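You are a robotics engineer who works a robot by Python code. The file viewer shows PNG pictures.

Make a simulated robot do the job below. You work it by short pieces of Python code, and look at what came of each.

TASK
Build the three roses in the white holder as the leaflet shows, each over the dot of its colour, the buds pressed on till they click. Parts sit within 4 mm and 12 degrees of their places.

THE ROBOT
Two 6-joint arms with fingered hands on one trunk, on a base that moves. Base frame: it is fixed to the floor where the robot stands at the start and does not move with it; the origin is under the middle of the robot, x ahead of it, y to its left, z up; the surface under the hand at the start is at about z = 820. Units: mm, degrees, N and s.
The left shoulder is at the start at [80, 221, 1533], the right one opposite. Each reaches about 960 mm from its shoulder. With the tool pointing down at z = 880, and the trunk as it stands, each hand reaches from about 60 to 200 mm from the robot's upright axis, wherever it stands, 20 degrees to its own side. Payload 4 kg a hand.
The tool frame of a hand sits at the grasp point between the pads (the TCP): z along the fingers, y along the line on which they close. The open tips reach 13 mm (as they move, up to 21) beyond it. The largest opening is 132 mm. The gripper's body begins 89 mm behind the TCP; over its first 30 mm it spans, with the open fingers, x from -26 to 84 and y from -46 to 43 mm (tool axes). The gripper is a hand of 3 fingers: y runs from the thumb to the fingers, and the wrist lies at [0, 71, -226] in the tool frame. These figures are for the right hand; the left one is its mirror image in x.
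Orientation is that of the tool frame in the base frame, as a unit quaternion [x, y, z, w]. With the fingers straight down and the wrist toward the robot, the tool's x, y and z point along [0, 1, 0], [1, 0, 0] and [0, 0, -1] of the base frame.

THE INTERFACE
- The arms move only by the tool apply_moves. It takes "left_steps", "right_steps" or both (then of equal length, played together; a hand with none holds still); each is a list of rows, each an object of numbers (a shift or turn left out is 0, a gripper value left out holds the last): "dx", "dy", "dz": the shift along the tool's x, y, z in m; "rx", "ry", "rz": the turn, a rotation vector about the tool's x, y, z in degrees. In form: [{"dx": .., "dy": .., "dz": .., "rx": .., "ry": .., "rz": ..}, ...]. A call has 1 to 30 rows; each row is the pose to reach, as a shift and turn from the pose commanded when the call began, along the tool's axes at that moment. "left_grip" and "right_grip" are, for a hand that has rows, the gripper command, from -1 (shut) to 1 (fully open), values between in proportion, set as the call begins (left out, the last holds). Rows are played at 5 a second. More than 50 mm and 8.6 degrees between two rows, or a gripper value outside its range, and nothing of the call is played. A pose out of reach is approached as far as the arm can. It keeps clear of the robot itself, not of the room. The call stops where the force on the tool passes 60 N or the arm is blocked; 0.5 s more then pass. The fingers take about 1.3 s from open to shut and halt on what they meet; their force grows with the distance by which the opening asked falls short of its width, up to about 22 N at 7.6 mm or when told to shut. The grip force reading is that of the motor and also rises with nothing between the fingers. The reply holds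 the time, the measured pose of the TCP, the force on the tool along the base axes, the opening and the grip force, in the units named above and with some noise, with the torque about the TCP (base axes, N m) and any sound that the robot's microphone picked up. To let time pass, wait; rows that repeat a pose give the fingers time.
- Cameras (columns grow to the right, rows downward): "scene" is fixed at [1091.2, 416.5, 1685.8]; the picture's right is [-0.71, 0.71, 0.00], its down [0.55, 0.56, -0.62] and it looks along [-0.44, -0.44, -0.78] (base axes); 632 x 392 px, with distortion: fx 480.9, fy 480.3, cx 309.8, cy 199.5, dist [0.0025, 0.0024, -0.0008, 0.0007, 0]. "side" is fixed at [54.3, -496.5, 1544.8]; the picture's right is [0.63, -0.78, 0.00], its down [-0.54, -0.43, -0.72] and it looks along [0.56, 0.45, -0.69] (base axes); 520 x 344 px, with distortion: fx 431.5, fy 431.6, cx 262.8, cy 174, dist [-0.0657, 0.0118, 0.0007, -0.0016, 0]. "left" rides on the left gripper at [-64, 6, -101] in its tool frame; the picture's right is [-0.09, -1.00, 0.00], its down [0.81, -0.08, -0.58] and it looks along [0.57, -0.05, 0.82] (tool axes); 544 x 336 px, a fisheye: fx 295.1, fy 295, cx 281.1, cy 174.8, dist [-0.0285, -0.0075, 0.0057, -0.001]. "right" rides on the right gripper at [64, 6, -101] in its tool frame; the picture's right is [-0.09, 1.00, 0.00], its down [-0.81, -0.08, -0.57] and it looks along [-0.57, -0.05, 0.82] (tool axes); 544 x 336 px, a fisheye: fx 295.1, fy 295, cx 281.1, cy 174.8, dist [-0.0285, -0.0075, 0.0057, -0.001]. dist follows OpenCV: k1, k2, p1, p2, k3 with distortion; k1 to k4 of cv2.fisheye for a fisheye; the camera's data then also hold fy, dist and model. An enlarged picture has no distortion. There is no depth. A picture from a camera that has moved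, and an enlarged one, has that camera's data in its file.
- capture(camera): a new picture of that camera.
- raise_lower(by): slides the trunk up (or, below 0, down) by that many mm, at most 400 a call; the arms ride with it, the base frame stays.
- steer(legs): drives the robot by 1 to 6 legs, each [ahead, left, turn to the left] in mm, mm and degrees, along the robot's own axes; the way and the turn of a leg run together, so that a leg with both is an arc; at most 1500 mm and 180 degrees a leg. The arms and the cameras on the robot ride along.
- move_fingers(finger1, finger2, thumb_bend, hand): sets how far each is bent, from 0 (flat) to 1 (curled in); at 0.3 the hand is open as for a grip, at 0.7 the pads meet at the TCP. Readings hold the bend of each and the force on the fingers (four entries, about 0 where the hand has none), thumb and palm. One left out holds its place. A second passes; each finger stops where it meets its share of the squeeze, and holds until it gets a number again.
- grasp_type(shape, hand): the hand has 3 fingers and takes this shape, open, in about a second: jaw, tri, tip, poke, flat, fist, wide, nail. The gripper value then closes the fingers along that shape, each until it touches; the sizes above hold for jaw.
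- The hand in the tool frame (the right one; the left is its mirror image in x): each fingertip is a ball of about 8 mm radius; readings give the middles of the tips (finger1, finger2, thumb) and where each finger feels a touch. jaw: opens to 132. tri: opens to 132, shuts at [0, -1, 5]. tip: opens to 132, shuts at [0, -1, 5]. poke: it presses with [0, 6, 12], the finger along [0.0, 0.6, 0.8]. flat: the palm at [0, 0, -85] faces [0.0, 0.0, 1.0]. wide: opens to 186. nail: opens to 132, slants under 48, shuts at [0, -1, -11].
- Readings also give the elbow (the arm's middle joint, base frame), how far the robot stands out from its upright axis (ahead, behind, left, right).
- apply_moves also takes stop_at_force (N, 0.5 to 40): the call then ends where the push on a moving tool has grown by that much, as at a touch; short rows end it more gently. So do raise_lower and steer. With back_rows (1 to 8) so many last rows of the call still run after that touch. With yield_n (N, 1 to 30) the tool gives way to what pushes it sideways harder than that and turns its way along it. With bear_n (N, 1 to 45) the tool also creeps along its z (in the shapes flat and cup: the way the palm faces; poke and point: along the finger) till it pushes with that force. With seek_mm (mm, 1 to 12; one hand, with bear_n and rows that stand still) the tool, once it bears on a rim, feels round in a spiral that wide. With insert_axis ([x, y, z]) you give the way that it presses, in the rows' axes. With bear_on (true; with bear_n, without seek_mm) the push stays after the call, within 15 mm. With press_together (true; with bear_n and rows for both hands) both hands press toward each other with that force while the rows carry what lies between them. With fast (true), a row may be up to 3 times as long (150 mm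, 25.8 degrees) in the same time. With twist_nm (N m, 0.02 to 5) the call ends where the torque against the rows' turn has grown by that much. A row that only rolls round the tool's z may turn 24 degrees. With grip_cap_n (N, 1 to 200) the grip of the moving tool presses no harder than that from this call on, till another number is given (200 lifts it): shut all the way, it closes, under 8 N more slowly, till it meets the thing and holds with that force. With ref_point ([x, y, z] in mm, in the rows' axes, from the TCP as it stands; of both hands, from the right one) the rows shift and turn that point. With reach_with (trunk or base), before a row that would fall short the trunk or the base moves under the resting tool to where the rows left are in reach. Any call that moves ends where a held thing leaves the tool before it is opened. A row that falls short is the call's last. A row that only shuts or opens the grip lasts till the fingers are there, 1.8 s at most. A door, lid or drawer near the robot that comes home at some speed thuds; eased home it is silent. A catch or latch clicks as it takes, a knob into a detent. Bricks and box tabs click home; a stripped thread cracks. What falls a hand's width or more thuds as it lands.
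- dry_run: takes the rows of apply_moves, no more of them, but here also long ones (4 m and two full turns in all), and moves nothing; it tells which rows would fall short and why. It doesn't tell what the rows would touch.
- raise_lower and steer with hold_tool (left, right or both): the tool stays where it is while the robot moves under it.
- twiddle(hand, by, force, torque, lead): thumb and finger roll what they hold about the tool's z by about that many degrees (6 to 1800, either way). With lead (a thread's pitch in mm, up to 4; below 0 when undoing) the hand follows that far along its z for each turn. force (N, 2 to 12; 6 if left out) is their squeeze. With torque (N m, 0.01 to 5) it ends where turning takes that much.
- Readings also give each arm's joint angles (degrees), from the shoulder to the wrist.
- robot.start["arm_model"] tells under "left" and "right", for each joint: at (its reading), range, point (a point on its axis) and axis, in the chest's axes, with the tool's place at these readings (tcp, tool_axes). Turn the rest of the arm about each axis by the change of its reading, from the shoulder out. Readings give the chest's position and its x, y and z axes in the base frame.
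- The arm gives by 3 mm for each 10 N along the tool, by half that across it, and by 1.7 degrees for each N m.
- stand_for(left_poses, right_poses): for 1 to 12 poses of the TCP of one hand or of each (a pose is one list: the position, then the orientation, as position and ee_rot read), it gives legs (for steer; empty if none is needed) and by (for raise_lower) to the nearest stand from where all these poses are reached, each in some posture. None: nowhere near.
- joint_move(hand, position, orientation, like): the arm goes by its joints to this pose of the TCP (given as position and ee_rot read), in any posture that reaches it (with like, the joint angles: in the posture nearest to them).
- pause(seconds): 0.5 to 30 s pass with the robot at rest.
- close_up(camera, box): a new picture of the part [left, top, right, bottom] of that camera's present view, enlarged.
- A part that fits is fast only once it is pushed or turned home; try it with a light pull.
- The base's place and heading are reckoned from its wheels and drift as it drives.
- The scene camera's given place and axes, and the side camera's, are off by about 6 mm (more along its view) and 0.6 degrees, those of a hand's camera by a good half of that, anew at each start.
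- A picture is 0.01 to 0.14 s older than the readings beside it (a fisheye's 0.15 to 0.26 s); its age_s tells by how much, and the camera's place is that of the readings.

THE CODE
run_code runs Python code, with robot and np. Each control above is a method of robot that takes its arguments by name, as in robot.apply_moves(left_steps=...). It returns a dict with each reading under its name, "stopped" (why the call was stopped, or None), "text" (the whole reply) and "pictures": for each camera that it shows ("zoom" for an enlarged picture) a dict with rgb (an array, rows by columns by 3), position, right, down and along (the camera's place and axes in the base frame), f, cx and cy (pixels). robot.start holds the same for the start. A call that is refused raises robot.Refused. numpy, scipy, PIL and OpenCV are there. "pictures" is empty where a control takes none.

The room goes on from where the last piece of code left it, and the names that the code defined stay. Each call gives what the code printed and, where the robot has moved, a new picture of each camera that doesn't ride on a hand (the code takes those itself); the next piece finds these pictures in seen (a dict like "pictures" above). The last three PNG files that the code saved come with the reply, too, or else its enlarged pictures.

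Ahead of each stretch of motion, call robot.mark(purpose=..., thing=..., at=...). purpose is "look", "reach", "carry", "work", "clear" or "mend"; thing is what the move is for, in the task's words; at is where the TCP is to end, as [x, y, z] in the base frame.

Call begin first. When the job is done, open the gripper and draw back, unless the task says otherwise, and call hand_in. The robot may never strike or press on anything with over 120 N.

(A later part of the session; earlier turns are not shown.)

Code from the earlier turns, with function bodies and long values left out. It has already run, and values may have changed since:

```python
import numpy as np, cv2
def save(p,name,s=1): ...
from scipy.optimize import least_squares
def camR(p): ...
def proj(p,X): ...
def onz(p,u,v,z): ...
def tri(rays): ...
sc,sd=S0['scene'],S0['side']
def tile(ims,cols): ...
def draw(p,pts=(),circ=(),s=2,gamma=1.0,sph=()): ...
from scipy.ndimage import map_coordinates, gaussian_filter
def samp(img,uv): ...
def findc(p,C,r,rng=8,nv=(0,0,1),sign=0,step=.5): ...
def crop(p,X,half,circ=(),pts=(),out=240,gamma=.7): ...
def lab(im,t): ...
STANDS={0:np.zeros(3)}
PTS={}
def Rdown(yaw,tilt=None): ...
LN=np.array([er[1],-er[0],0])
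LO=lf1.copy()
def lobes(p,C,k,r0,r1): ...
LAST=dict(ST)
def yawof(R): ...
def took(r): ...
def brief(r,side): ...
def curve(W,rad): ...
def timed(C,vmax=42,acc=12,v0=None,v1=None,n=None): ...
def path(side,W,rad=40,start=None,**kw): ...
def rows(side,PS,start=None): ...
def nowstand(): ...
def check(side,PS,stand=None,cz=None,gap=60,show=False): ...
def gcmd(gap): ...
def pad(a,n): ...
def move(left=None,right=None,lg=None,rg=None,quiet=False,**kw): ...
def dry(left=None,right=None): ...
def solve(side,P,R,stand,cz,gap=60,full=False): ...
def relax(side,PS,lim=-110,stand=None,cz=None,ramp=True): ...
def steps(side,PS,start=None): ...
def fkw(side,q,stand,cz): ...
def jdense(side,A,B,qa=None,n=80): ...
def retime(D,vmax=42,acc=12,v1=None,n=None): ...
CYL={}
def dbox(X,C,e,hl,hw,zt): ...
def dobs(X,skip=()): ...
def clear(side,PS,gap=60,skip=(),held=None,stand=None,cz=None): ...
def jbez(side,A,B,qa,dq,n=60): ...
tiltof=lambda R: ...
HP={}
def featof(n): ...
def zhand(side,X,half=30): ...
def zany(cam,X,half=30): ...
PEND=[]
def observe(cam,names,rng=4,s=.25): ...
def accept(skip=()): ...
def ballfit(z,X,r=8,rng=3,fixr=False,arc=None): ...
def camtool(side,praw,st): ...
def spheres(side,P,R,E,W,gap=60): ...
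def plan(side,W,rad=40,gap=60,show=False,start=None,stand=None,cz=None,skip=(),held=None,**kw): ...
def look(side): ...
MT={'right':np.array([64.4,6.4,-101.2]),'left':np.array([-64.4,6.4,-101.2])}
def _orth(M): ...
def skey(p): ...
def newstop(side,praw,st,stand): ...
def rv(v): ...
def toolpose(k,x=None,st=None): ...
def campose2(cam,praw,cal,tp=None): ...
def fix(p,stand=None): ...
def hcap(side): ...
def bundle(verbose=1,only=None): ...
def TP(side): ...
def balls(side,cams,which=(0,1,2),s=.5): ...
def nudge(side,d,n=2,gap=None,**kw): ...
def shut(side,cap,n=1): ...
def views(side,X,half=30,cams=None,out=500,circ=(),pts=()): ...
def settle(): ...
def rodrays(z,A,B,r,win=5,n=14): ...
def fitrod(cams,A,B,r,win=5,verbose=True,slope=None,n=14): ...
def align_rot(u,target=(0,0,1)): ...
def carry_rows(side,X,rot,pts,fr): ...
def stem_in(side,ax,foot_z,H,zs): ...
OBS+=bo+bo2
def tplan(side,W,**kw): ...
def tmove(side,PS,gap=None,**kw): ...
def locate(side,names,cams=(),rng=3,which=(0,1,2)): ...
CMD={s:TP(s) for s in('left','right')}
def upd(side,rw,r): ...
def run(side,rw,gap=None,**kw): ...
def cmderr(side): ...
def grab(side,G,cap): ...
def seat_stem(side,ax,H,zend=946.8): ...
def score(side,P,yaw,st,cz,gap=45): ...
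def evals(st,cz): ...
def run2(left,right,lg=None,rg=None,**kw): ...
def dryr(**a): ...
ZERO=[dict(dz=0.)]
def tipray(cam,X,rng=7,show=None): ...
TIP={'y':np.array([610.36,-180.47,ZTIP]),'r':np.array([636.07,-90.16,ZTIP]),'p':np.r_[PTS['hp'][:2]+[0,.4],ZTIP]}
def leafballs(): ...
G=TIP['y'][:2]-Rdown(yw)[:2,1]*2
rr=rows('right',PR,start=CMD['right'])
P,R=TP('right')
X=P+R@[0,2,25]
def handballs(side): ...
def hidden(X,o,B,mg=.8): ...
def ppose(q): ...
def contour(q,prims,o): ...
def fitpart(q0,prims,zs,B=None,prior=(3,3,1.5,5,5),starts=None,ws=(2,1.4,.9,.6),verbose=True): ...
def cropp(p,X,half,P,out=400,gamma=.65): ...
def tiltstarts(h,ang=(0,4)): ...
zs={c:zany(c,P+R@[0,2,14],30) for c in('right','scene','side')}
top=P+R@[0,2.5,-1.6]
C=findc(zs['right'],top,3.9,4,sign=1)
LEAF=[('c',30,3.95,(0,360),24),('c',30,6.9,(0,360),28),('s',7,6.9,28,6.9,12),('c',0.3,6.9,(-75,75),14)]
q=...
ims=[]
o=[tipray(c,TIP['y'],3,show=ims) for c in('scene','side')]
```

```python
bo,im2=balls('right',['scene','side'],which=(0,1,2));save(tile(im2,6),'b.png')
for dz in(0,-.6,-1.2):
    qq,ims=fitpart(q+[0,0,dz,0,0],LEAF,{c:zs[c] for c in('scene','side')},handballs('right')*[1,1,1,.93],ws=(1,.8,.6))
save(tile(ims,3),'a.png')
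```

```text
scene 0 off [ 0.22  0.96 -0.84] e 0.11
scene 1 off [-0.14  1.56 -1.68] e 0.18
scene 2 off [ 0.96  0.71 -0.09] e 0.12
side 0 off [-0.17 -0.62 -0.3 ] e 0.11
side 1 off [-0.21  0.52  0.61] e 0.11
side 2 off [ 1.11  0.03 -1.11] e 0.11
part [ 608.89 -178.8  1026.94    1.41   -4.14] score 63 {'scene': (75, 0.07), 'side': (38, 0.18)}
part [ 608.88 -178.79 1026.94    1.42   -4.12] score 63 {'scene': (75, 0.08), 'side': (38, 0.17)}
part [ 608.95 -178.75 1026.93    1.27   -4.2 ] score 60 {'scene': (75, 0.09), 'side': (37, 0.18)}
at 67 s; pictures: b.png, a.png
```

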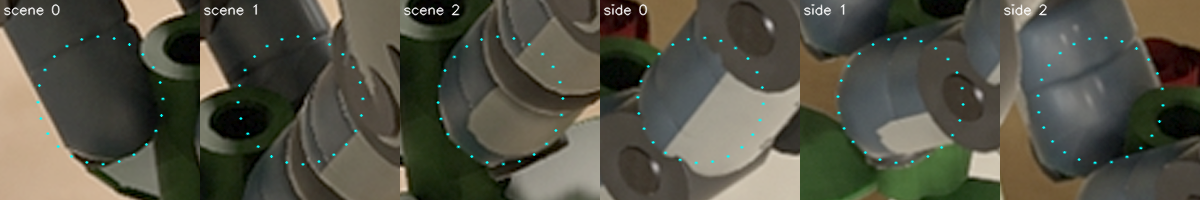

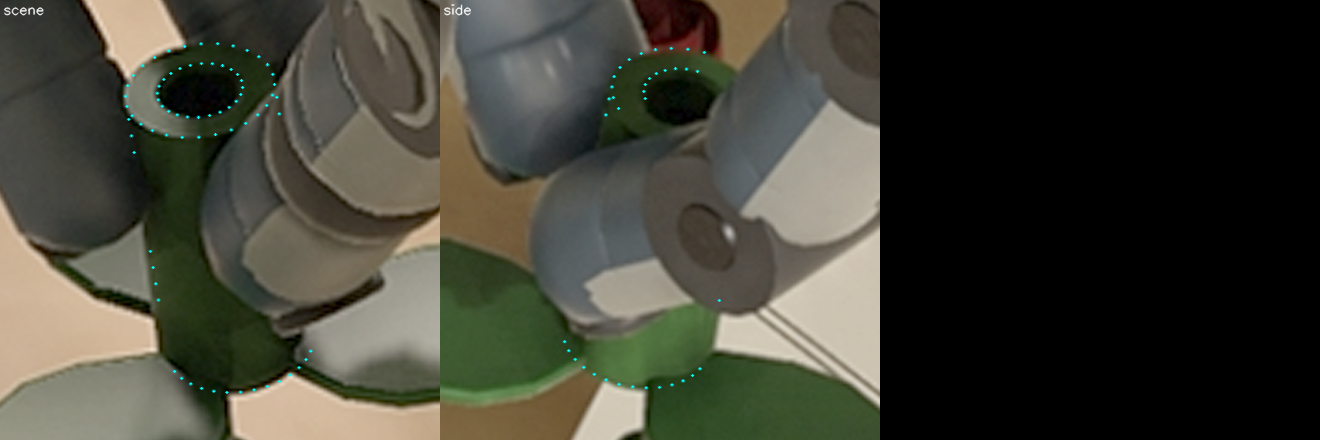

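```python
def moved_q(side,q,old):
    """part pose after the hand went from old to its present pose"""
    O,u=ppose(q);P,R=TP(side);Q=R@old[1].T;O=P+Q@(O-old[0]);u=Q@u;return np.r_[O,np.degrees(np.arctan(u[:2]/u[2]))]
def center(side,q,Tg,n=3,turn=1.):
    O,u=ppose(q);rot=align_rot(u)*turn;fr=np.sin(np.arange(1,n+1)/n*np.pi/2)
    return run(side,carry_rows(side,O,rot,[O+(Tg-O)*f for f in fr],fr))
q=np.array([609.0,-178.6,1027,1.4,-4.2]);old=TP('right')
center('right',q,TIP['y']+[0,0,5.5]);settle()
locate('right',['hy','hr','calA']);cmderr('right');q1=moved_q('right',q,old);print('predicted',q1)
zs={c:zany(c,q1[:3]+[0,0,15],30) for c in('right','scene','side')}
q,ims=fitpart(q1,LEAF,zs,handballs('right')*[1,1,1,.93],ws=(1.2,.8,.6));save(tile(ims,3),'a.png');print('bottom-tip',q[:3]-TIP['y'])
```

```text
right t 68.4 stop: None | p [ 611.4 -177.4 1046. ] yaw -97.6 tilt 4.58 F [0.7, -0.8, 0.3] gap 3.0 grip 4.1 ff [4.0, 2.1, 0.0, 0.1, 4.2, 0.0] q [1.0, 22.2, 0.0, 87.0, 36.1, -100.0, 105.1] cz 1532.8
   > right_touch: [[6.7, 6.2, 5.6], [-4.9, 5.1, 5.6], [0.7, -4.0, 4.1]]
   > right joints allow a turn about the tool's z of: [70.0, -20.0]
   hy [0.35 0.15] r 18.89 e 0.02 
   hr [0.16 0.12] r 18.89 e 0.02 
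   calA [ 0.42 -0.  ] r 3.52 e 0.02 
true [ 611.07 -177.09 1045.58] yaw -97.54 tilt 4.73 x [-0.    0.04 -0.03 -0.15 -0.12  0.17]
true-cmd [-0.25  1.26 -0.18] [-0.22 -0.28  0.05]
predicted [ 611.57 -180.04 1018.57   -0.25    0.07]
part [ 611.64 -179.79 1018.55   -0.45   -0.23] score 121 {'right': (65, 0.09), 'scene': (75, 0.15), 'side': (35, 0.18)}
bottom-tip [1.28 0.68 5.15]
at 69 s; pictures: scene, side, a.png
```

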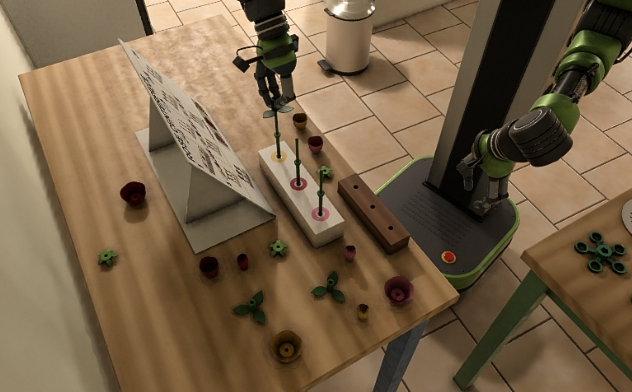

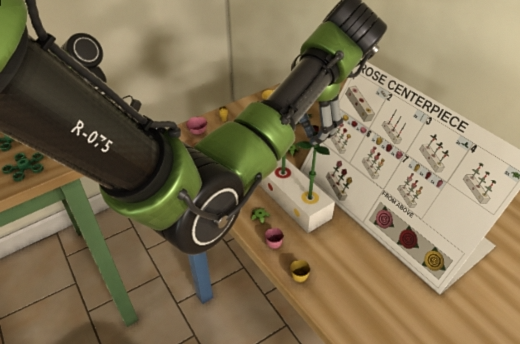

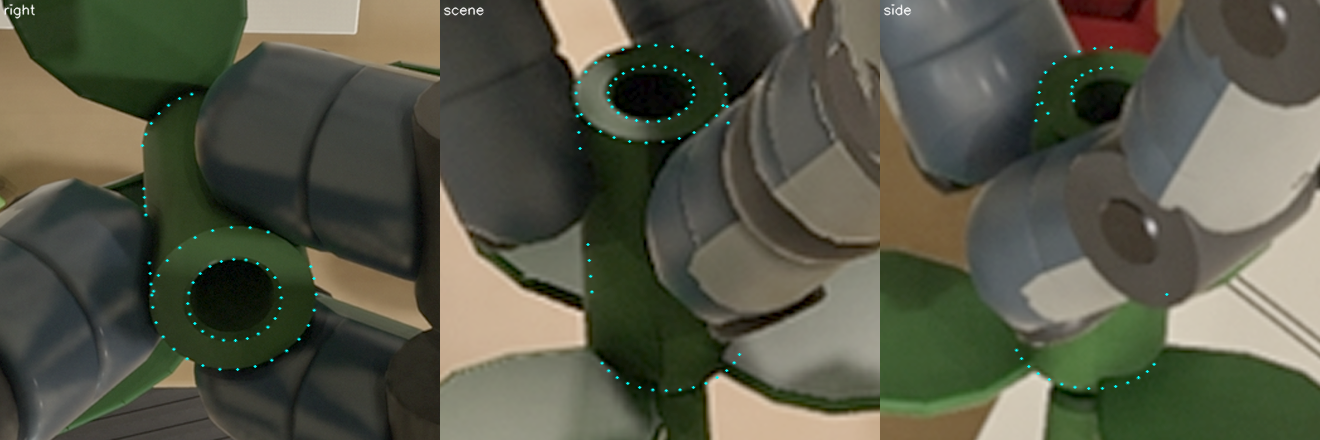

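```python
def slide(side,q,tip,zseat,base=None,force=2,entry=8):
    O,u=ppose(q);e=tip-O;h=O[2]-(tip[2]+1);drop=O[2]-zseat
    pts=[O+[e[0]*a,e[1]*a,-max(h-2,0)*b] for a,b in((.7,.5),(1,1))]
    ds=list(np.arange(h,h+entry+.1,2));
    if ds[-1]>drop-1: ds=[d for d in ds if d<drop-1]
    ds+=list(np.arange(ds[-1]+3.5,drop-4,4.8));ds+=[d for d in(drop-2.5,) if d>ds[-1]+.5]+[drop]
    e1=e if base is None else base-O
    for d in ds:
        f=np.clip((d-h-4)/max(drop-h-4,1),0,1);ee=e*(1-f)+e1*f;pts.append(O+[ee[0],ee[1],-d])
    return run(side,carry_rows(side,O,np.zeros(3),pts,[0]*len(pts)),stop_at_force=force)
r=slide('right',q,TIP['y'],948.6,base=PTS['hy']);hcap('right')
save(tile(views('right',np.r_[PTS['hy'][:2],970],55,cams=['scene','side'],out=560),2),'a.png')
```

```text
right t 73.2 stop: None | p [ 610.1 -178.   977. ] yaw -97.5 tilt 4.72 F [1.0, 0.6, 0.0] gap 2.8 grip 4.6 ff [4.0, 2.0, 0.0, 0.0, 3.9, 0.0] q [1.2, 20.7, 0.0, 77.6, 35.5, -91.3, 98.5] cz 1532.8
   > right_touch: [[7.3, 6.3, 4.2], [-5.0, 4.7, 4.7], [0.8, -4.5, 4.0]]
   > right joints allow a turn about the tool's z of: [70.0, -40.0]
at 73 s; pictures: scene, side, a.png
```

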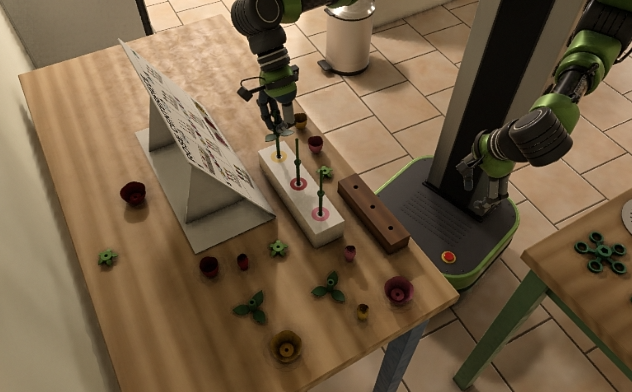

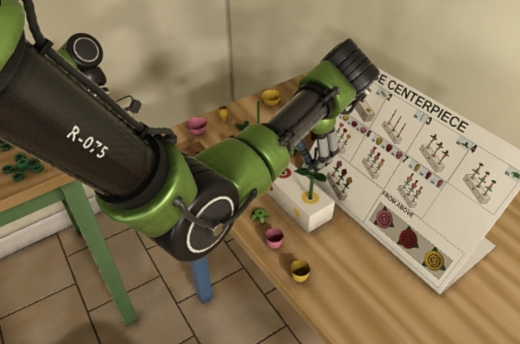

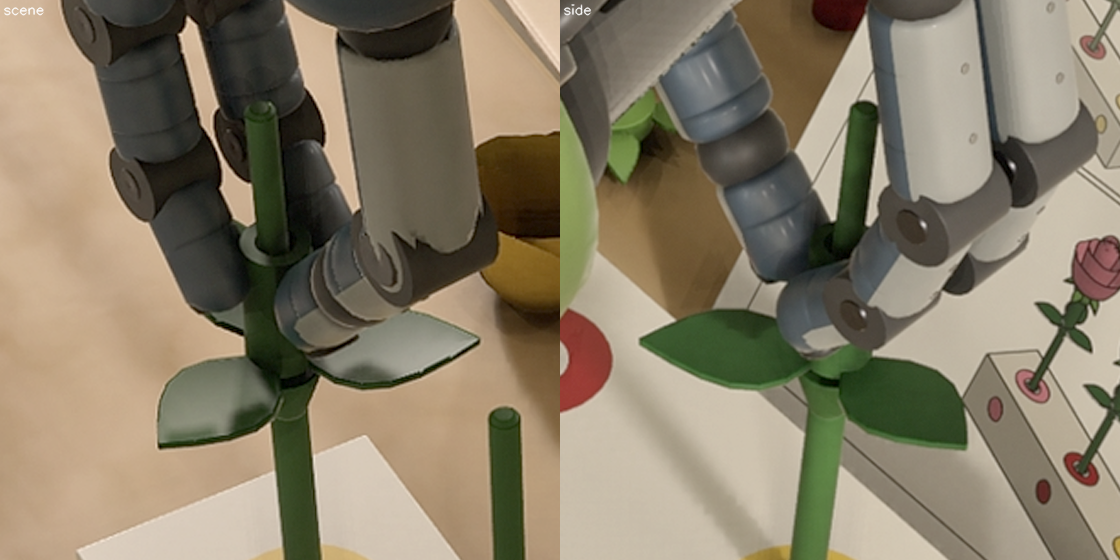

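```python
CYL['ry_']=(*PTS['hy'][:2],42,962)
p=CMD['right'][0]
PR=plan('right',[(p[0],p[1]-1,1060,-97.5),(609,-214,1092,-150)],start=CMD['right'],rad=25,gap=28,skip=('ry',),vmax=38,show=True)
rr=ZERO+rows('right',PR,start=CMD['right']);dryr(right_steps=rr)
robot.mark(purpose='clear',thing='first leaves',at=[609,-214,1092])
r=run('right',rr,gap=34)
save(tile(views('right',np.r_[PTS['hr'][:2],960],130,cams=['scene','side'],out=600),2),'a.png')
```

```text
[ 610. -179.  983.] -98 [  1.  22.   0.  77.  36. -92.  99.] 23 120
[ 610. -180. 1002.] -98 [  1.  22.   0.  80.  36. -95. 101.] 20 129
[ 610. -180. 1031.] -98 [  2.  23.   0.  84.  37. -99. 104.] 16 143
[ 610. -183. 1062.] -101 [   2.   23.    0.   88.   37. -101.  109.] 14 158
[ 610. -187. 1066.] -107 [  2.  22.   0.  90.  36. -98. 115.] 17 160
[ 610. -191. 1070.] -114 [  3.  22.   0.  92.  35. -96. 120.] 19 162
[ 610. -195. 1074.] -121 [  3.  21.   0.  93.  33. -93. 126.] 22 164
[ 610. -199. 1078.] -127 [  3.  20.   0.  95.  31. -91. 131.] 24 168
[ 609. -204. 1082.] -134 [  3.  20.   0.  97.  28. -89. 137.] 26 167
[ 609. -207. 1086.] -139 [  3.  19.   0.  98.  26. -87. 142.] 28 167
[ 609. -210. 1088.] -144 [  3.  19.   0.  99.  24. -86. 145.] 27 166
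[ 609. -212. 1090.] -147 [  3.  18.   0. 100.  22. -85. 148.] 24 165
[ 609. -213. 1091.] -149 [  3.  18.   0. 100.  21. -85. 150.] 22 165
[ 609. -214. 1092.] -150 [  3.  18.   0. 101.  21. -84. 151.] 21 165
right rows 14 joint margin 14@3 leaflet 120@0 max dq 6 end q [  3.  18.   0. 101.  21. -84. 151.]
   clear [('rr', (20, 0)), ('holder', (92, 0)), ('rp', (113, 0)), ('leaflet', (120, 0))] steps 31 6.6
dry: every row is in reach
right t 77.4 stop: None | p [ 608.1 -212.7 1093.8] yaw -150.2 tilt 0.11 F [0.4, 0.4, -0.5] gap 33.5 grip 0.0 ff [0.1, 0.0, 0.0, 0.0, 0.0, 0.0] q [3.4, 17.3, 0.0, 101.7, 20.8, -84.2, 151.2] cz 1532.8
   > right joints allow a turn about the tool's z of: [20.0, -60.0]
at 77 s; pictures: scene, side, a.png
```

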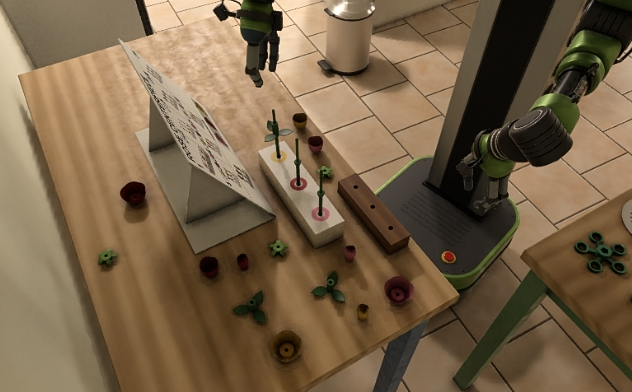

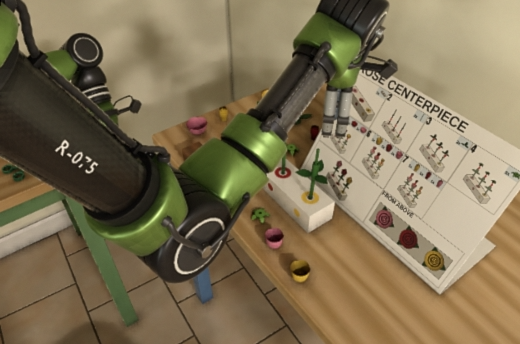

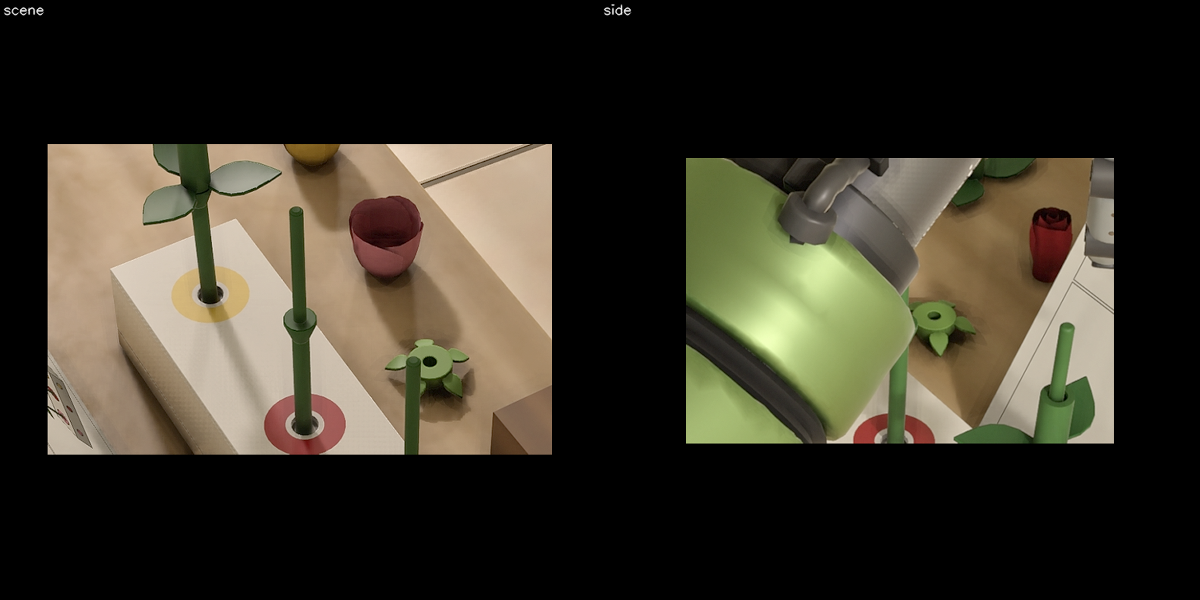

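```python
robot.mark(purpose='reach',thing='second leaves',at=[752,119,955])
r=took(robot.raise_lower(by=50));brief(r,'left');brief(r,'right')
assert r['right_position'][2]>1135
r=took(robot.steer(legs=[[373,-202,11]]));brief(r,'left');brief(r,'right');print(r['robot x, y, heading'],r['trunk travel left (down, up)'])
settle();print(LAST['robot x, y, heading'],LAST['left_position'],LAST['right_position'])
STAND=1;STANDS[1]=np.zeros(3)
hcap('left');hcap('right')
save(draw(HP['left'],pts=[PTS[n] for n in('hp','hr','leafB','calB','outP','leafC')],gamma=.75),'a.png')
save(draw(HP['right'],pts=[PTS[n] for n in('calC','outR')],gamma=.75),'b.png')
```

```text
left t 78.7 stop: None | p [409.7 208.1 954. ] yaw 69.6 tilt 0.47 F [-0.4, 0.5, 0.0] gap 29.0 grip 0.0 ff [0.0, 0.0, 0.0, 0.0, 0.1, 0.0] q [8.9, -4.0, 0.0, 96.1, 36.7, -109.7, 67.6] cz 1582.8
right t 78.7 stop: None | p [ 607.5 -214.3 1143. ] yaw -150.2 tilt 0.11 F [0.0, 0.0, 0.2] gap 33.5 grip 0.0 ff [0.0, 0.1, 0.1, 0.1, 0.0, 0.0] q [3.4, 17.2, 0.0, 101.8, 20.8, -84.2, 151.1] cz 1582.8
left t 82.1 stop: None | p [751.9 117.7 954.7] yaw 80.6 tilt 0.46 F [-0.4, 0.3, -0.4] gap 29.0 grip 0.2 ff [0.0, 0.1, 0.0, 0.0, 0.0, 0.0] q [8.9, -4.0, 0.0, 96.1, 36.7, -109.8, 67.6] cz 1583.5
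right t 82.1 stop: None | p [1029.6 -257.9 1142.2] yaw -139.1 tilt 0.00 F [-0.6, -0.4, -0.3] gap 33.5 grip 0.0 ff [0.1, 0.0, 0.0, 0.1, 0.1, 0.0] q [3.4, 17.3, 0.0, 101.7, 20.7, -84.2, 151.2] cz 1583.5
[387.1, -164.6, 11.1] [-836.0, 4.0]
[387.0, -164.6, 11.1] [752.1, 118.7, 953.9] [1027.1, -256.1, 1141.6]
at 83 s; pictures: scene, side, a.png, b.png
```

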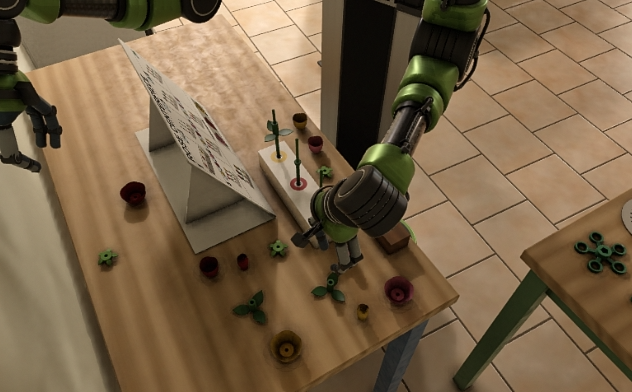

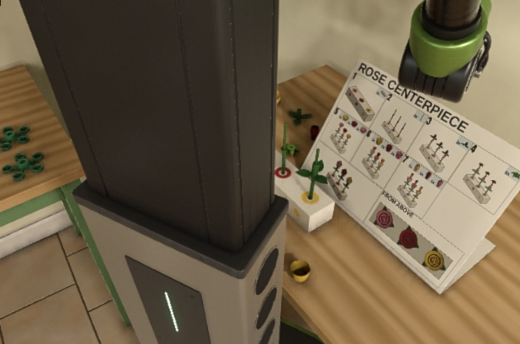

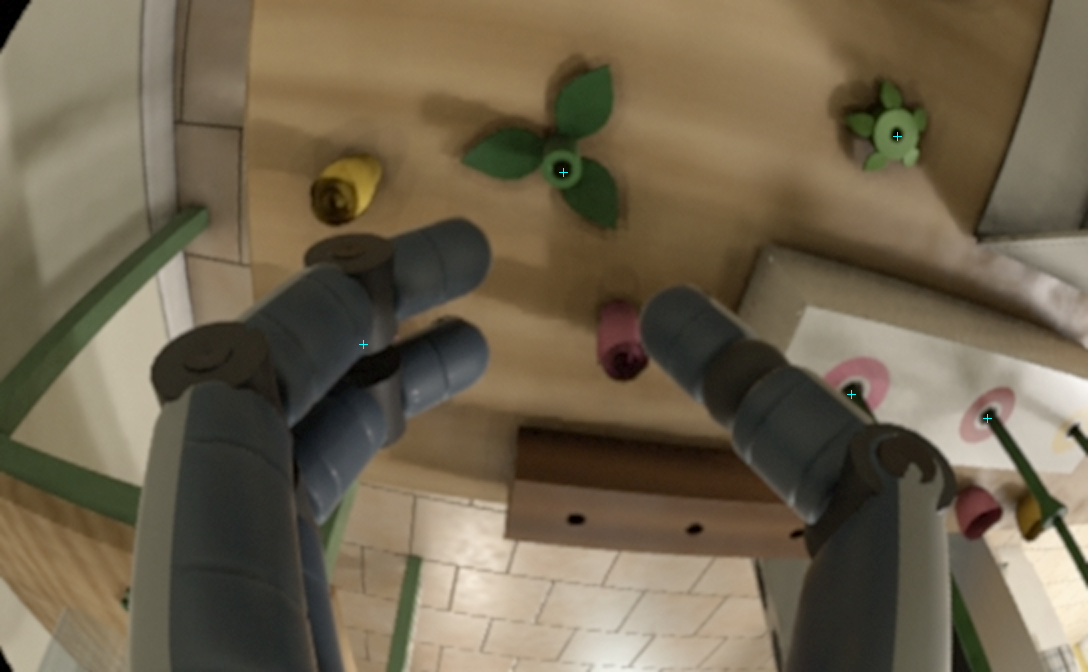

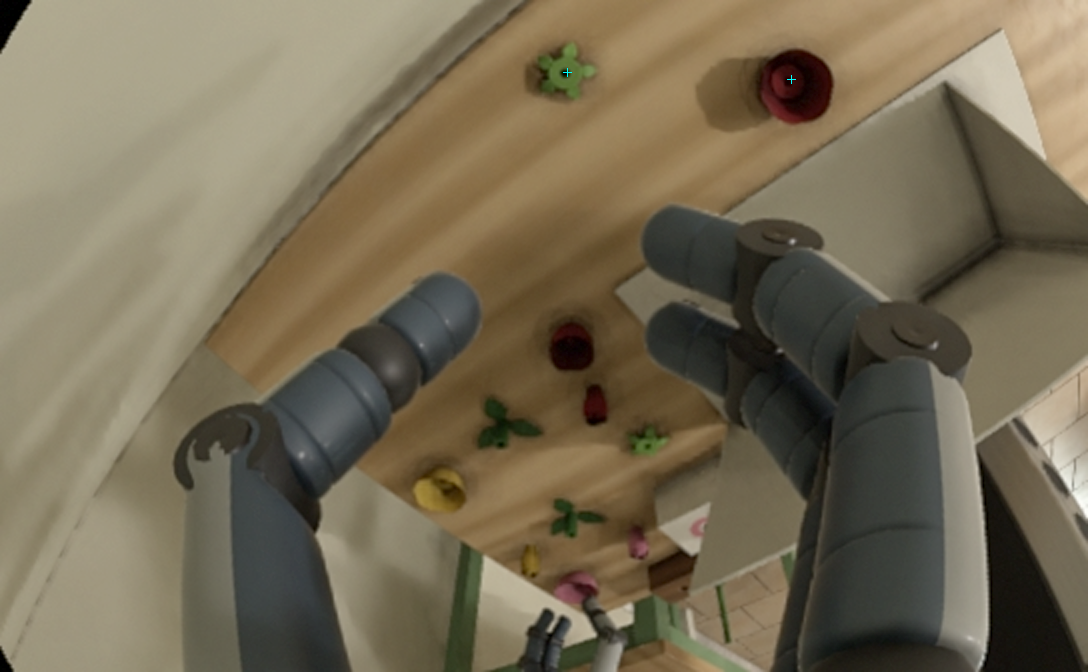

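```python
ims=observe('left',['leafB','calB','hr','hp'],rng=5);accept(skip=('hp',))
ims+=observe('right',['calC','outR','leafC','leafB','calB'],rng=8);P_=list(PEND);
bo,im2=balls('left',['scene','left']);bo2,im3=balls('right',['scene','right'])
save(tile(ims+im2+im3,7),'a.png')
z=robot.close_up(camera='right',box=[90,0,300,150])['pictures']['zoom'];z['cam']='right';zw=fix(z);save(draw(zw,gamma=.7),'b.png')
for u,v in((19,76),(60,210),(110,370)): X=onz(fix(sc),u,v,820.5);print('edge',X,(X-LO)@LN)
print('cam n',(HP['right']['position']-LO)@LN)
```

```text
leafB left offset [0.38 0.05 0.  ] r 3.88 e 0.09
calB left offset [ 0.7  -0.03  0.  ] r 3.53 e 0.02
hr left offset [ 0.8  -0.16  0.  ] r 18.86 e 0.05
hp left offset [ 0.36 -0.43  0.  ] r 18.90 e 0.03
calC right offset [-0.01  1.51  0.  ] r 3.53 e 0.03
outR right offset [0.28 3.22 0.  ] r 3.55 e 0.05
leafC right offset [-0.44  0.59  0.  ] r 3.48 e 0.05
leafB right offset [-0.29  1.16  0.  ] r 3.42 e 0.10
calB right offset [-0.37  0.93  0.  ] r 3.45 e 0.05
scene 0 off [ 1.07  0.11 -0.36] e 0.13
scene 1 off [-0.74 -2.37 -0.73] e 0.17
scene 2 off [-0.25  0.33  0.27] e 0.07
left 0 off [ 0.81 -0.11 -0.38] e 0.04
left 1 off [ 0.27  0.15 -0.22] e 0.04
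left 2 off [-0.01  0.54  0.17] e 0.14
scene 0 off [-0.03  1.11 -1.  ] e 0.07
scene 1 off [ 1.13  0.08 -0.99] e 0.07
scene 2 off [-0.29  0.49 -0.18] e 0.12
right 0 off [-0.45 -0.06 -0.2 ] e 0.06
right 1 off [ 0.44 -0.57  0.41] e 0.05
right 2 off [0.52 0.8  0.56] e 0.07
edge [ 890.96 -983.45  820.5 ] 393.86791754301237
edge [1039.3  -450.26  820.5 ] 408.9042962188642
edge [1148.63  -50.39  820.5 ] 418.32277004359946
cam n 398.55932947570875
at 83 s; pictures: a.png, b.png
```

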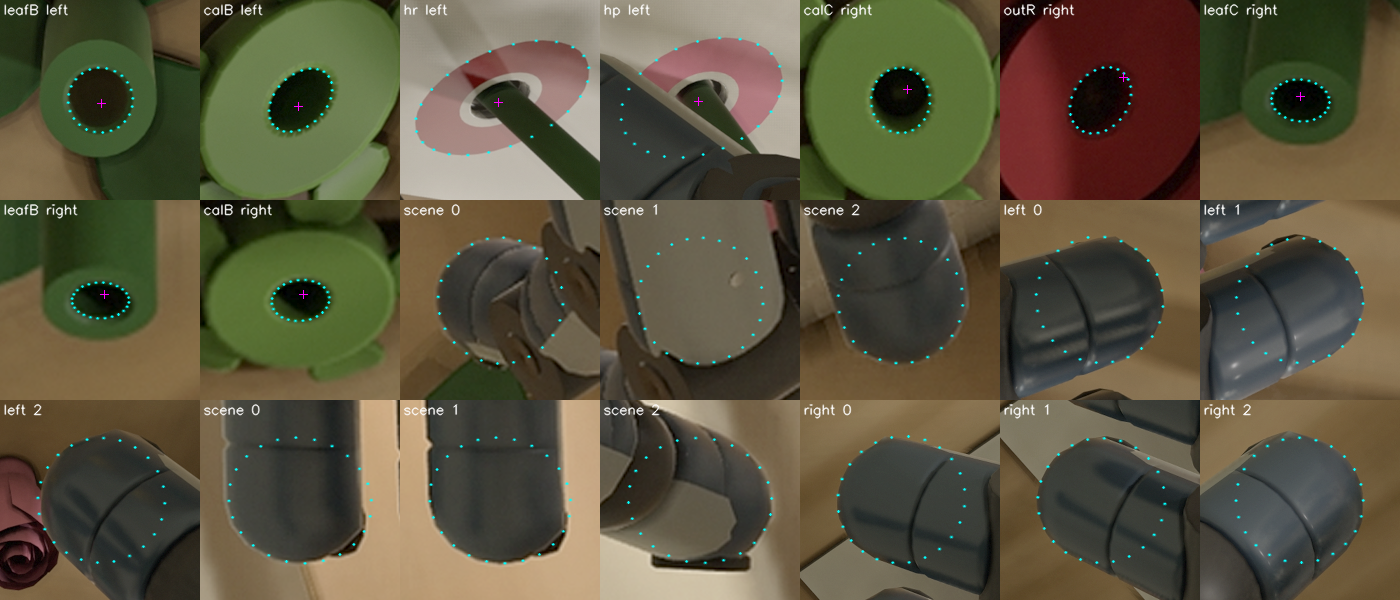

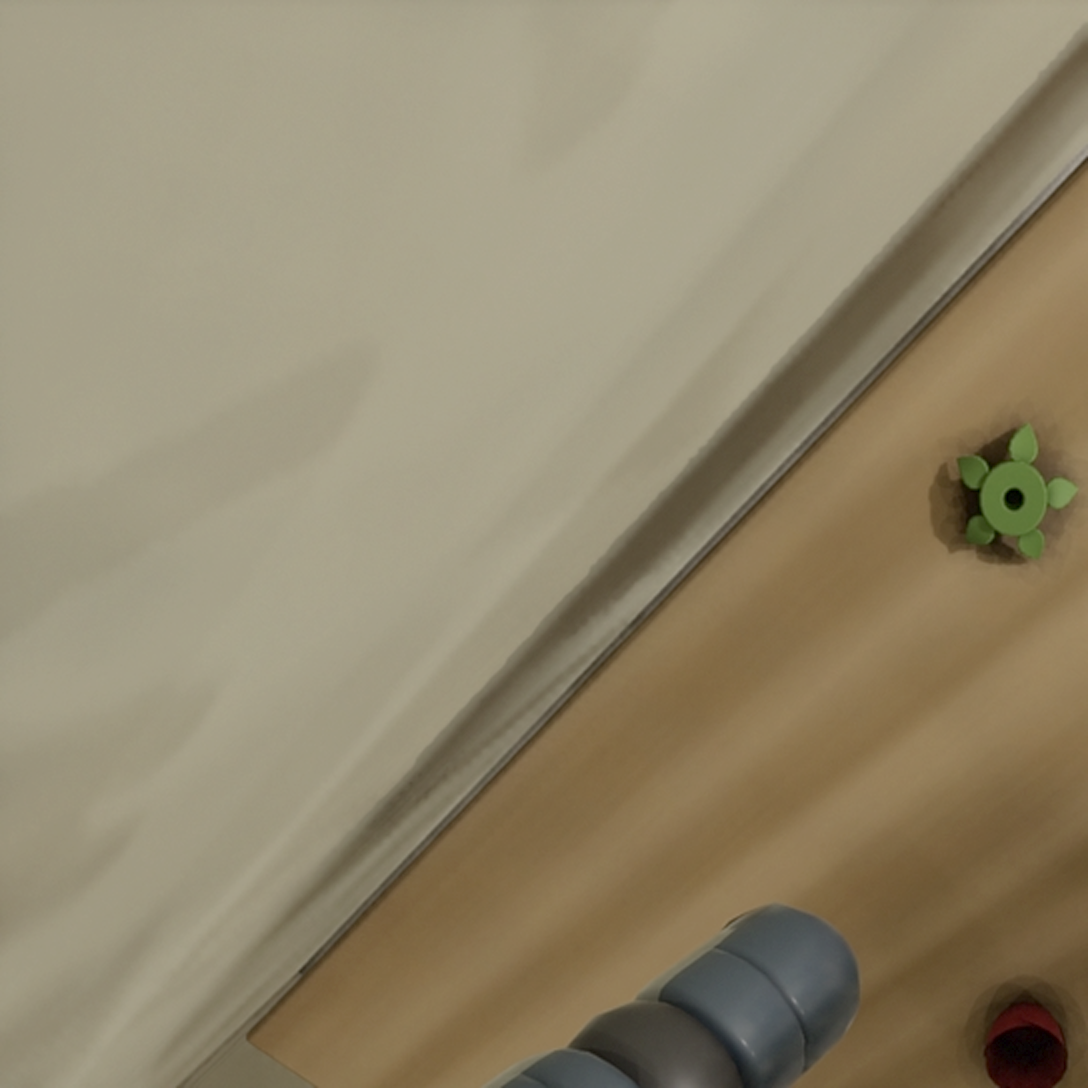

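```python
accept();OBS+=[b for i,b in enumerate(bo) if i not in(0,1)]+bo2;bundle(1)
_dobs=dobs
def dobs(X,skip=()):
    o=_dobs(X,skip);o['wall']=440-(X-LO)@LN;return o
for n in('hy','hr','hp','leafB','leafC','calA','calB','calC','outR','outP','outY'): print(n,PTS[n])
CMD={s:TP(s) for s in('left','right')};print(CMD['left'][0],yawof(CMD['left'][1]))
print('leafB dir',lobes(zhand('left',PTS['leafB']-[0,0,23],50),PTS['leafB']-[0,0,23],3,26,38))
ims=[]
for k in 'yr':
    o=[tipray(c,TIP[k],show=ims) for c in('scene','side')];o=[x for x in o if x and x[2]>.6];print(k,[x[1]-PTS['h'+k] for x in o],tri([x[0] for x in o]) if len(o)>1 else '')
GL=PTS['leafB']-Rdown(80)@[0,3.3,-1.5]
PL=plan('left',[(*GL[:2],890,80),(*GL,80)],start=CMD['left'],gap=29,skip=('leafB',),vmax=30,v1=4)
robot.mark(purpose='reach',thing='second leaves',at=list(GL))
run('left',rows('left',PL,start=CMD['left']));settle()
ims+=locate('left',['leafB','calB'],['scene'],which=(2,));cmderr('left')
P,R=TP('left');print('err',P-GL,'top in tool',R.T@(PTS['leafB']-P));save(tile(ims,7),'a.png')
```

```text
scene [-0.3  -0.11  0.16 -8.25 -2.28 -3.17] +- [0.06 0.07 0.05 1.24 1.1  0.97]
side [-0.15 -0.01 -0.02  2.52 -4.   -0.49] +- [0.07 0.08 0.06 1.29 1.23 1.  ]
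left [-0.08 -0.09 -0.05  0.22 -1.42  3.93] +- [0.11 0.1  0.08 0.32 0.3  0.49]
right [-0.29 -0.46  0.13  0.66  1.55  0.83] +- [0.07 0.07 0.06 0.22 0.24 0.33]
1 [-0.1   0.56 -0.07] +- [0.58 1.29 0.09]
  resid ball1 right [ 1.29 -0.05]
  resid ball2 left [1.17 0.77]
chi2 145.9 dof 276
hy [ 610.98 -181.2   876.12]
hr [636.14 -89.56 876.14]
hp [661.33   1.93 876.12]
leafB [752.21 118.49 850.71]
leafC [888.69  42.24 850.61]
calA [ 539.45 -101.36  833.05]
calB [762.22 -22.77 833.08]
calC [1029.31 -259.71  833.05]
outR [ 898.96 -356.35  826.97]
outP [668.9  222.45 826.95]
outY [899.87 149.35 826.95]
[752.16 118.17 954.94] 80.5327943500044
leafB dir (np.float64(89.7861675055521), np.float64(0.8628328205237764))
y [array([  0.21,  -5.97, 137.28]), array([  0.25,  -5.67, 137.28])] (array([ 611.21, -186.99, 1013.5 ]), [0.1, 0.1])
r [array([  0.13,  -0.77, 137.26]), array([  0.25,  -0.6 , 137.26])] (array([ 636.31,  -90.24, 1013.49]), [0.03, 0.03])
left rows 8 joint margin 6@0 leaflet 147@7 max dq 5 end q [  8.   1.   0.  73.  34. -95.  58.]
   clear [('budY', (29, 7)), ('holder', (37, 7)), ('budP', (56, 7)), ('outP', (66, 7))] steps 23 0.2
left t 84.5 stop: None | p [751.1 116.6 849. ] yaw 80.1 tilt 0.16 F [0.4, -0.4, 0.0] gap 29.0 grip 0.0 ff [0.0, 0.0, 0.0, 0.0, 0.0, 0.0] q [8.4, -0.1, 0.0, 73.7, 34.4, -94.9, 56.8] cz 1583.4
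   > left joints allow a turn about the tool's z of: [240.0, -100.0]
   leafB [-1.57 -0.26] r 4.02 e 0.08 
   calB [-1.15 -1.34] r 3.59 e 0.03 
scene 2 off [-1.06  0.92  0.77] e 0.07
true [752.12 115.52 848.82] yaw 80.06 tilt 0.18 x [ 0.    0.   -0.02  0.86  0.34 -0.84]
true-cmd [ 0.48  0.28 -0.39] [-0.1  -0.15  0.06]
err [ 0.48  0.28 -0.39] top in tool [ 0.41  2.94 -1.89]
at 85 s; pictures: scene, side, a.png
```

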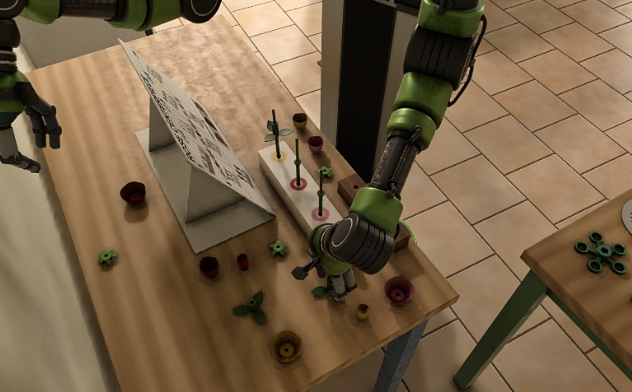

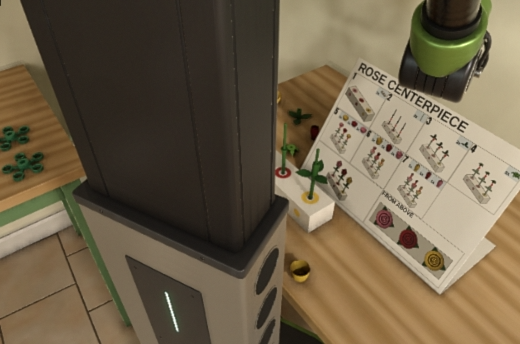

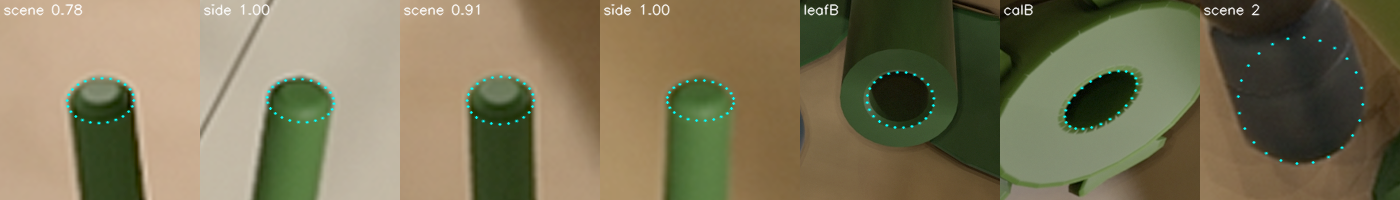

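```python
ZTIP=1013.5;TIP['y']=np.array([611.2,-187,ZTIP]);TIP['r']=np.array([636.3,-90.2,ZTIP]);TIP['p']=np.r_[PTS['hp'][:2]+[0,.4],ZTIP]
def shut(side,cap):
    r=run(side,ZERO,0,grip_cap_n=cap);print(r[side+'_fingertips']);return r
r=shut('left',6);assert 1<r['left_finger_gap']<9 and r['left_gripper_force']>2.5
for n in('leafB','leafB_'): CYL.pop(n)
p=CMD['left'][0];yw=124.8;G=TIP['p'][:2]-Rdown(yw)[:2,1]*2.5
PL=plan('left',[(p[0],p[1],890,82),(p[0]-8,p[1]-10,990,112),(p[0]-30,p[1]-40,1066,122),(*G,1051,yw)],start=CMD['left'],rad=[20,50,40,0],gap=6,held=leafballs(),acc=8,v1=4)
rl=rows('left',PL,start=CMD['left']);dryr(left_steps=rl)
```

```text
left t 86.6 stop: None | p [750.9 116.5 849. ] yaw 80.1 tilt 0.16 F [-0.4, -0.8, -1.0] gap 2.5 grip 5.6 ff [2.6, 3.6, 0.1, 0.1, 5.6, 0.0] q [8.4, -0.1, 0.0, 73.7, 34.4, -94.9, 56.8] cz 1583.4
   > left_mean force: [0.01, 0.11, 0.21]
   > left_touch: [[-5.4, 8.6, 4.5], [7.7, 7.9, 5.0], [0.7, -1.1, 3.7]]
   > right_mean force: [-0.11, 0.06, 0.13]
   > left joints allow a turn about the tool's z of: [240.0, -100.0]
[[-12.7, 10.6, 4.9], [12.0, 12.8, 4.9], [-0.1, -7.8, 3.8]]
left rows 16 joint margin 15@2 leaflet 152@0 max dq 9 end q [-14. -28.   0. 132.  31. -79. 128.]
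   clear [('rp', (2, 15)), ('budP', (29, 0)), ('budY', (34, 1)), ('holder', (42, 0))] steps 35 7.6
dry: every row is in reach
at 87 s; pictures: scene, side
```

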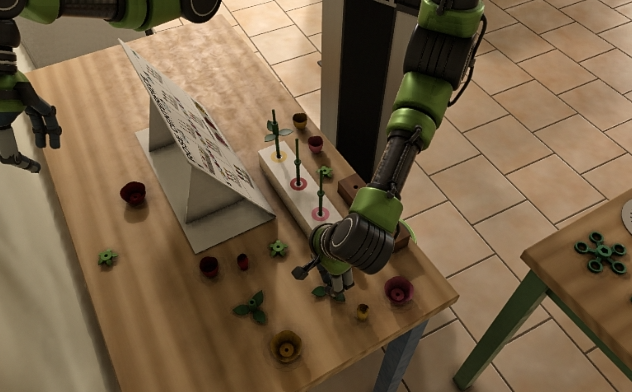

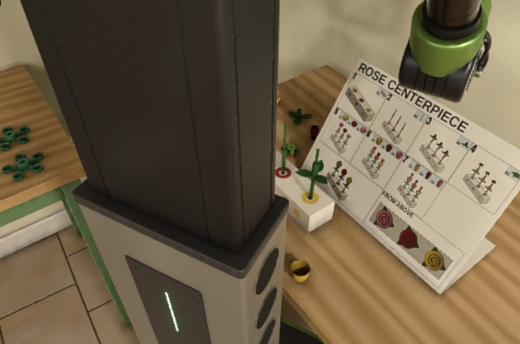

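```python
ims=[];o=tipray('scene',TIP['p'],2.5,show=ims);print(o[1]-PTS['hp'],o[2:])
axp,_=fitrod(['scene'],[*TIP['p'][:2],955],[*TIP['p'][:2],1003],3,win=3)
robot.mark(purpose='carry',thing='second leaves',at=[*G,977])
run('left',rl);settle()
ims+=locate('left',['hp','hr','hy','calA']);cmderr('left')
def heldfit(side,prims,h,guess,cams,rtop=3.95,hcirc=None,sign=1,tilt=4,**kw):
    P,R=TP(side);top=P+R@np.array(guess,float);zs={c:zany(c,top-[0,0,h/2],max(30,h)) for c in cams};zs={c:z for c,z in zs.items() if z is not None}
    C=findc(zs[side],top,rtop,4,sign=sign);print('  top in tool',R.T@(C-P))
    return fitpart(np.r_[C-[0,0,h],0,0],prims,zs,handballs(side)*[1,1,1,.93],starts=tiltstarts(h,(0,tilt)),**kw)
q,im2=heldfit('left',LEAF,30,[0,4,-1.8],['left','scene']);print('bottom-tip',q[:3]-TIP['p'])
save(tile(im2,3),'a.png');save(tile(ims,6),'b.png')
```

```text
[  0.21   0.28 137.38] (np.float64(0.37569842579310464), 0.10308321141007779)
rod at z=955 [662.09   2.63] lean deg [33.92 31.83] {'scene': (14, 0.0, 0.0, 2.81)}
left t 90.2 stop: None | p [ 662.6    0.5 1052.4] yaw 124.8 tilt 0.41 F [-0.2, -0.3, 0.0] gap 2.5 grip 5.7 ff [2.8, 4.6, 0.0, 0.0, 5.8, 0.0] q [-13.3, -28.8, 0.0, 132.0, 31.8, -78.1, 127.2] cz 1584.4
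   > left_touch: [[-5.6, 8.6, 4.5], [6.6, 7.3, 5.0], [0.5, -1.0, 4.3]]
   > left joints allow a turn about the tool's z of: [50.0, -30.0]
   hp [-1.08 -0.88] r 19.00 e 0.02 
   hr [-1.17 -1.47] r 18.96 e 0.02 
   hy [-0.08 -3.55] r 19.17 e 0.23 REJECTED
   calA [-2.26 -2.88] r 3.49 e 0.14 REJECTED
true [ 663.68    0.45 1052.16] yaw 124.71 tilt 0.41 x [ 0.09 -0.07 -0.01  0.67  0.59 -0.65]
true-cmd [0.92 0.18 1.16] [-0.15 -0.39 -0.09]
  top in tool [ 1.23  4.85 -1.81]
part [ 659.84    1.99 1022.88   -0.58    3.14] score 95 {'left': (62, 0.12), 'scene': (65, 0.07)}
bottom-tip [-1.49 -0.34  9.38]
at 91 s; pictures: scene, side, a.png, b.png
```

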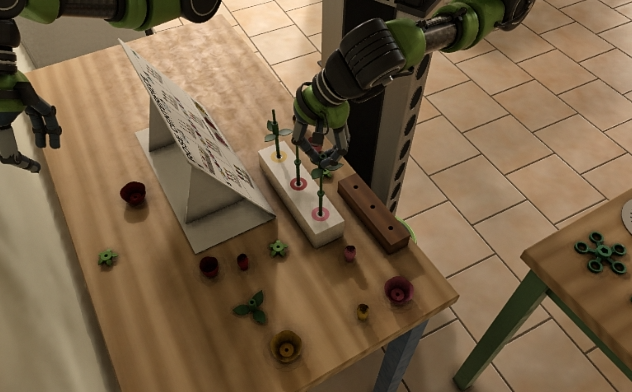

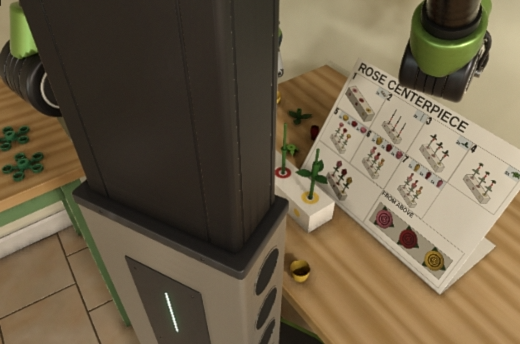

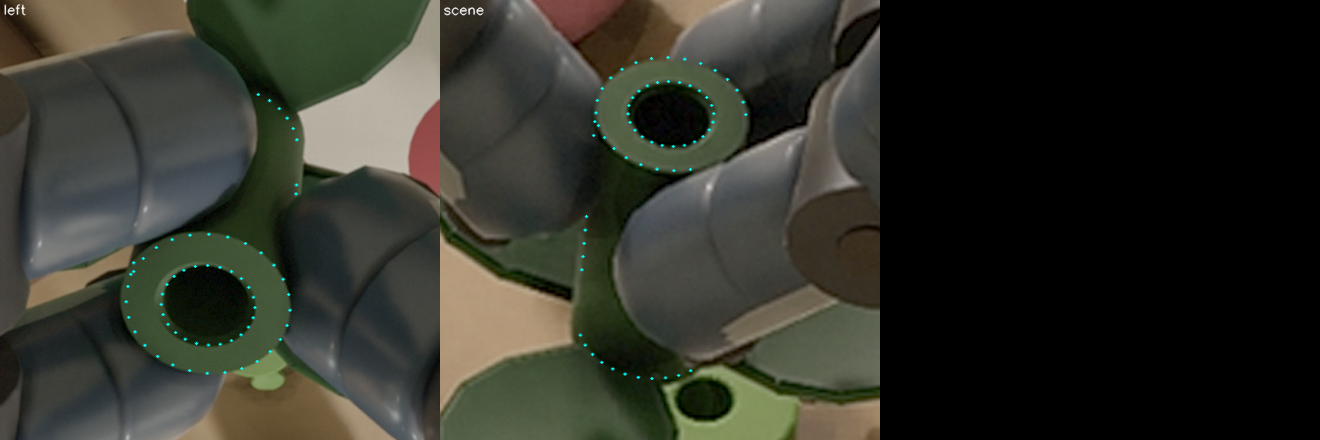

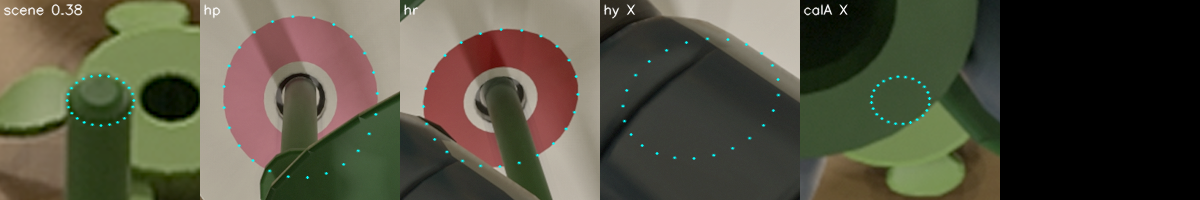

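```python
def fitpart(q0,prims,zs,B=None,prior=(3,3,1.5,5,5),starts=None,ws=(2,1.4,.9,.6),verbose=True,slack=.4):
    q0=np.r_[np.array(q0,float)[:5],0,0,0];imgs={c:gaussian_filter(np.sqrt(z['rgb'].astype(float)+3),(.8,.8,0)) for c,z in zs.items()};best=None
    PR_=lambda c:prims[c] if isinstance(prims,dict) and c in prims else (prims['*'] if isinstance(prims,dict) else prims)
    con=lambda q,c:contour(np.r_[q[:3]+q[5:],q[3:5]] if c in MT else q[:5],PR_(c),zs[c]['position'])
    pr=np.r_[prior,[slack]*3]
    for dq in starts or [np.zeros(5)]:
        q=q0+np.r_[dq,0,0,0]
        for w in ws:
            M={}
            for c,z in zs.items():
                X,E=con(q,c);s=np.linspace(-w,w,25);uv=proj(z,(X[:,None]+E[:,None]*s[None,:,None]).reshape(-1,3));H_,W_=imgs[c].shape[:2]
                ok=((uv>1)&(uv<[W_-2,H_-2])).all(1).reshape(len(X),-1).all(1)
                if B is not None: ok&=~hidden(X,z['position'],B)
                G=np.linalg.norm(np.gradient(samp(imgs[c],uv).reshape(len(X),25,3),s,axis=1),axis=2);k=(G*np.exp(-.5*(s/w)**2))[:,1:-1].argmax(1)+1;i=np.arange(len(X));gm=G[i,k]
                den=G[i,k-1]-2*gm+G[i,k+1];off=s[k]+np.clip(.5*(G[i,k-1]-G[i,k+1])/np.where(den<-1e-9,den,-1),-.5,.5)*(s[1]-s[0])
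                if ok.sum()<3: continue
                wt=np.minimum(gm/np.median(gm[ok]),1)*ok*(1.4 if c in MT else 1);M[c]=(X+E*off[:,None],E,wt)
            def f(q,det=False):
                o={c:((con(q,c)[0]-Y)*E).sum(1) for c,(Y,E,wt) in M.items()}
                return o if det else np.concatenate([o[c]*M[c][2] for c in M]+[np.repeat((q-q0)/pr*.12,9)])
            q=least_squares(f,q,loss='cauchy',f_scale=max(.2,w*.25),max_nfev=12).x
        rs=f(q,True);tot=sum((M[c][2]*np.exp(-.5*(rs[c]/.2)**2)).sum() for c in M)
        if best is None or tot>best[0]: best=(tot,q,{c:(int((M[c][2]>0).sum()),round(float(np.median(np.abs(rs[c][M[c][2]>0]))),2)) for c in M},M)
    if verbose: print('part',best[1][:5],'hand-cam slack',best[1][5:],'score %.0f'%best[0],best[2])
    q=best[1];O,u=ppose(q);ims=[];hm=max(p[1] if p[0]=='c' else p[3] for p in PR_('*'));rm=max(p[2] if p[0]=='c' else max(p[2],p[4]) for p in PR_('*'))
    for c in best[3]:
        X,_=con(q,c);ims.append(lab(cropp(zs[c],O+u*hm/2,max(hm*.55+4,rm+6),X[best[3][c][2]>0],440),c))
    return q[:5],ims
LEAF=[('c',30,4.0,(0,360),16),('c',30,7.0,(0,360),28),('s',3,7.0,28,7.0,16),('c',0.3,7.0,(-80,80),16)]
q,im2=heldfit('left',LEAF,30,[0,4,-1.8],['left','scene']);print('bottom-tip',q[:3]-TIP['p']);save(tile(im2,3),'a.png')
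```

```text
top in tool [ 1.23  4.85 -1.81]
part [ 661.76    2.96 1024.27   -2.45    3.22] hand-cam slack [-0.17 -0.19  0.32] score 95 {'left': (60, 0.06), 'scene': (62, 0.08)}
bottom-tip [ 0.44  0.63 10.77]
at 91 s; pictures: a.png
```

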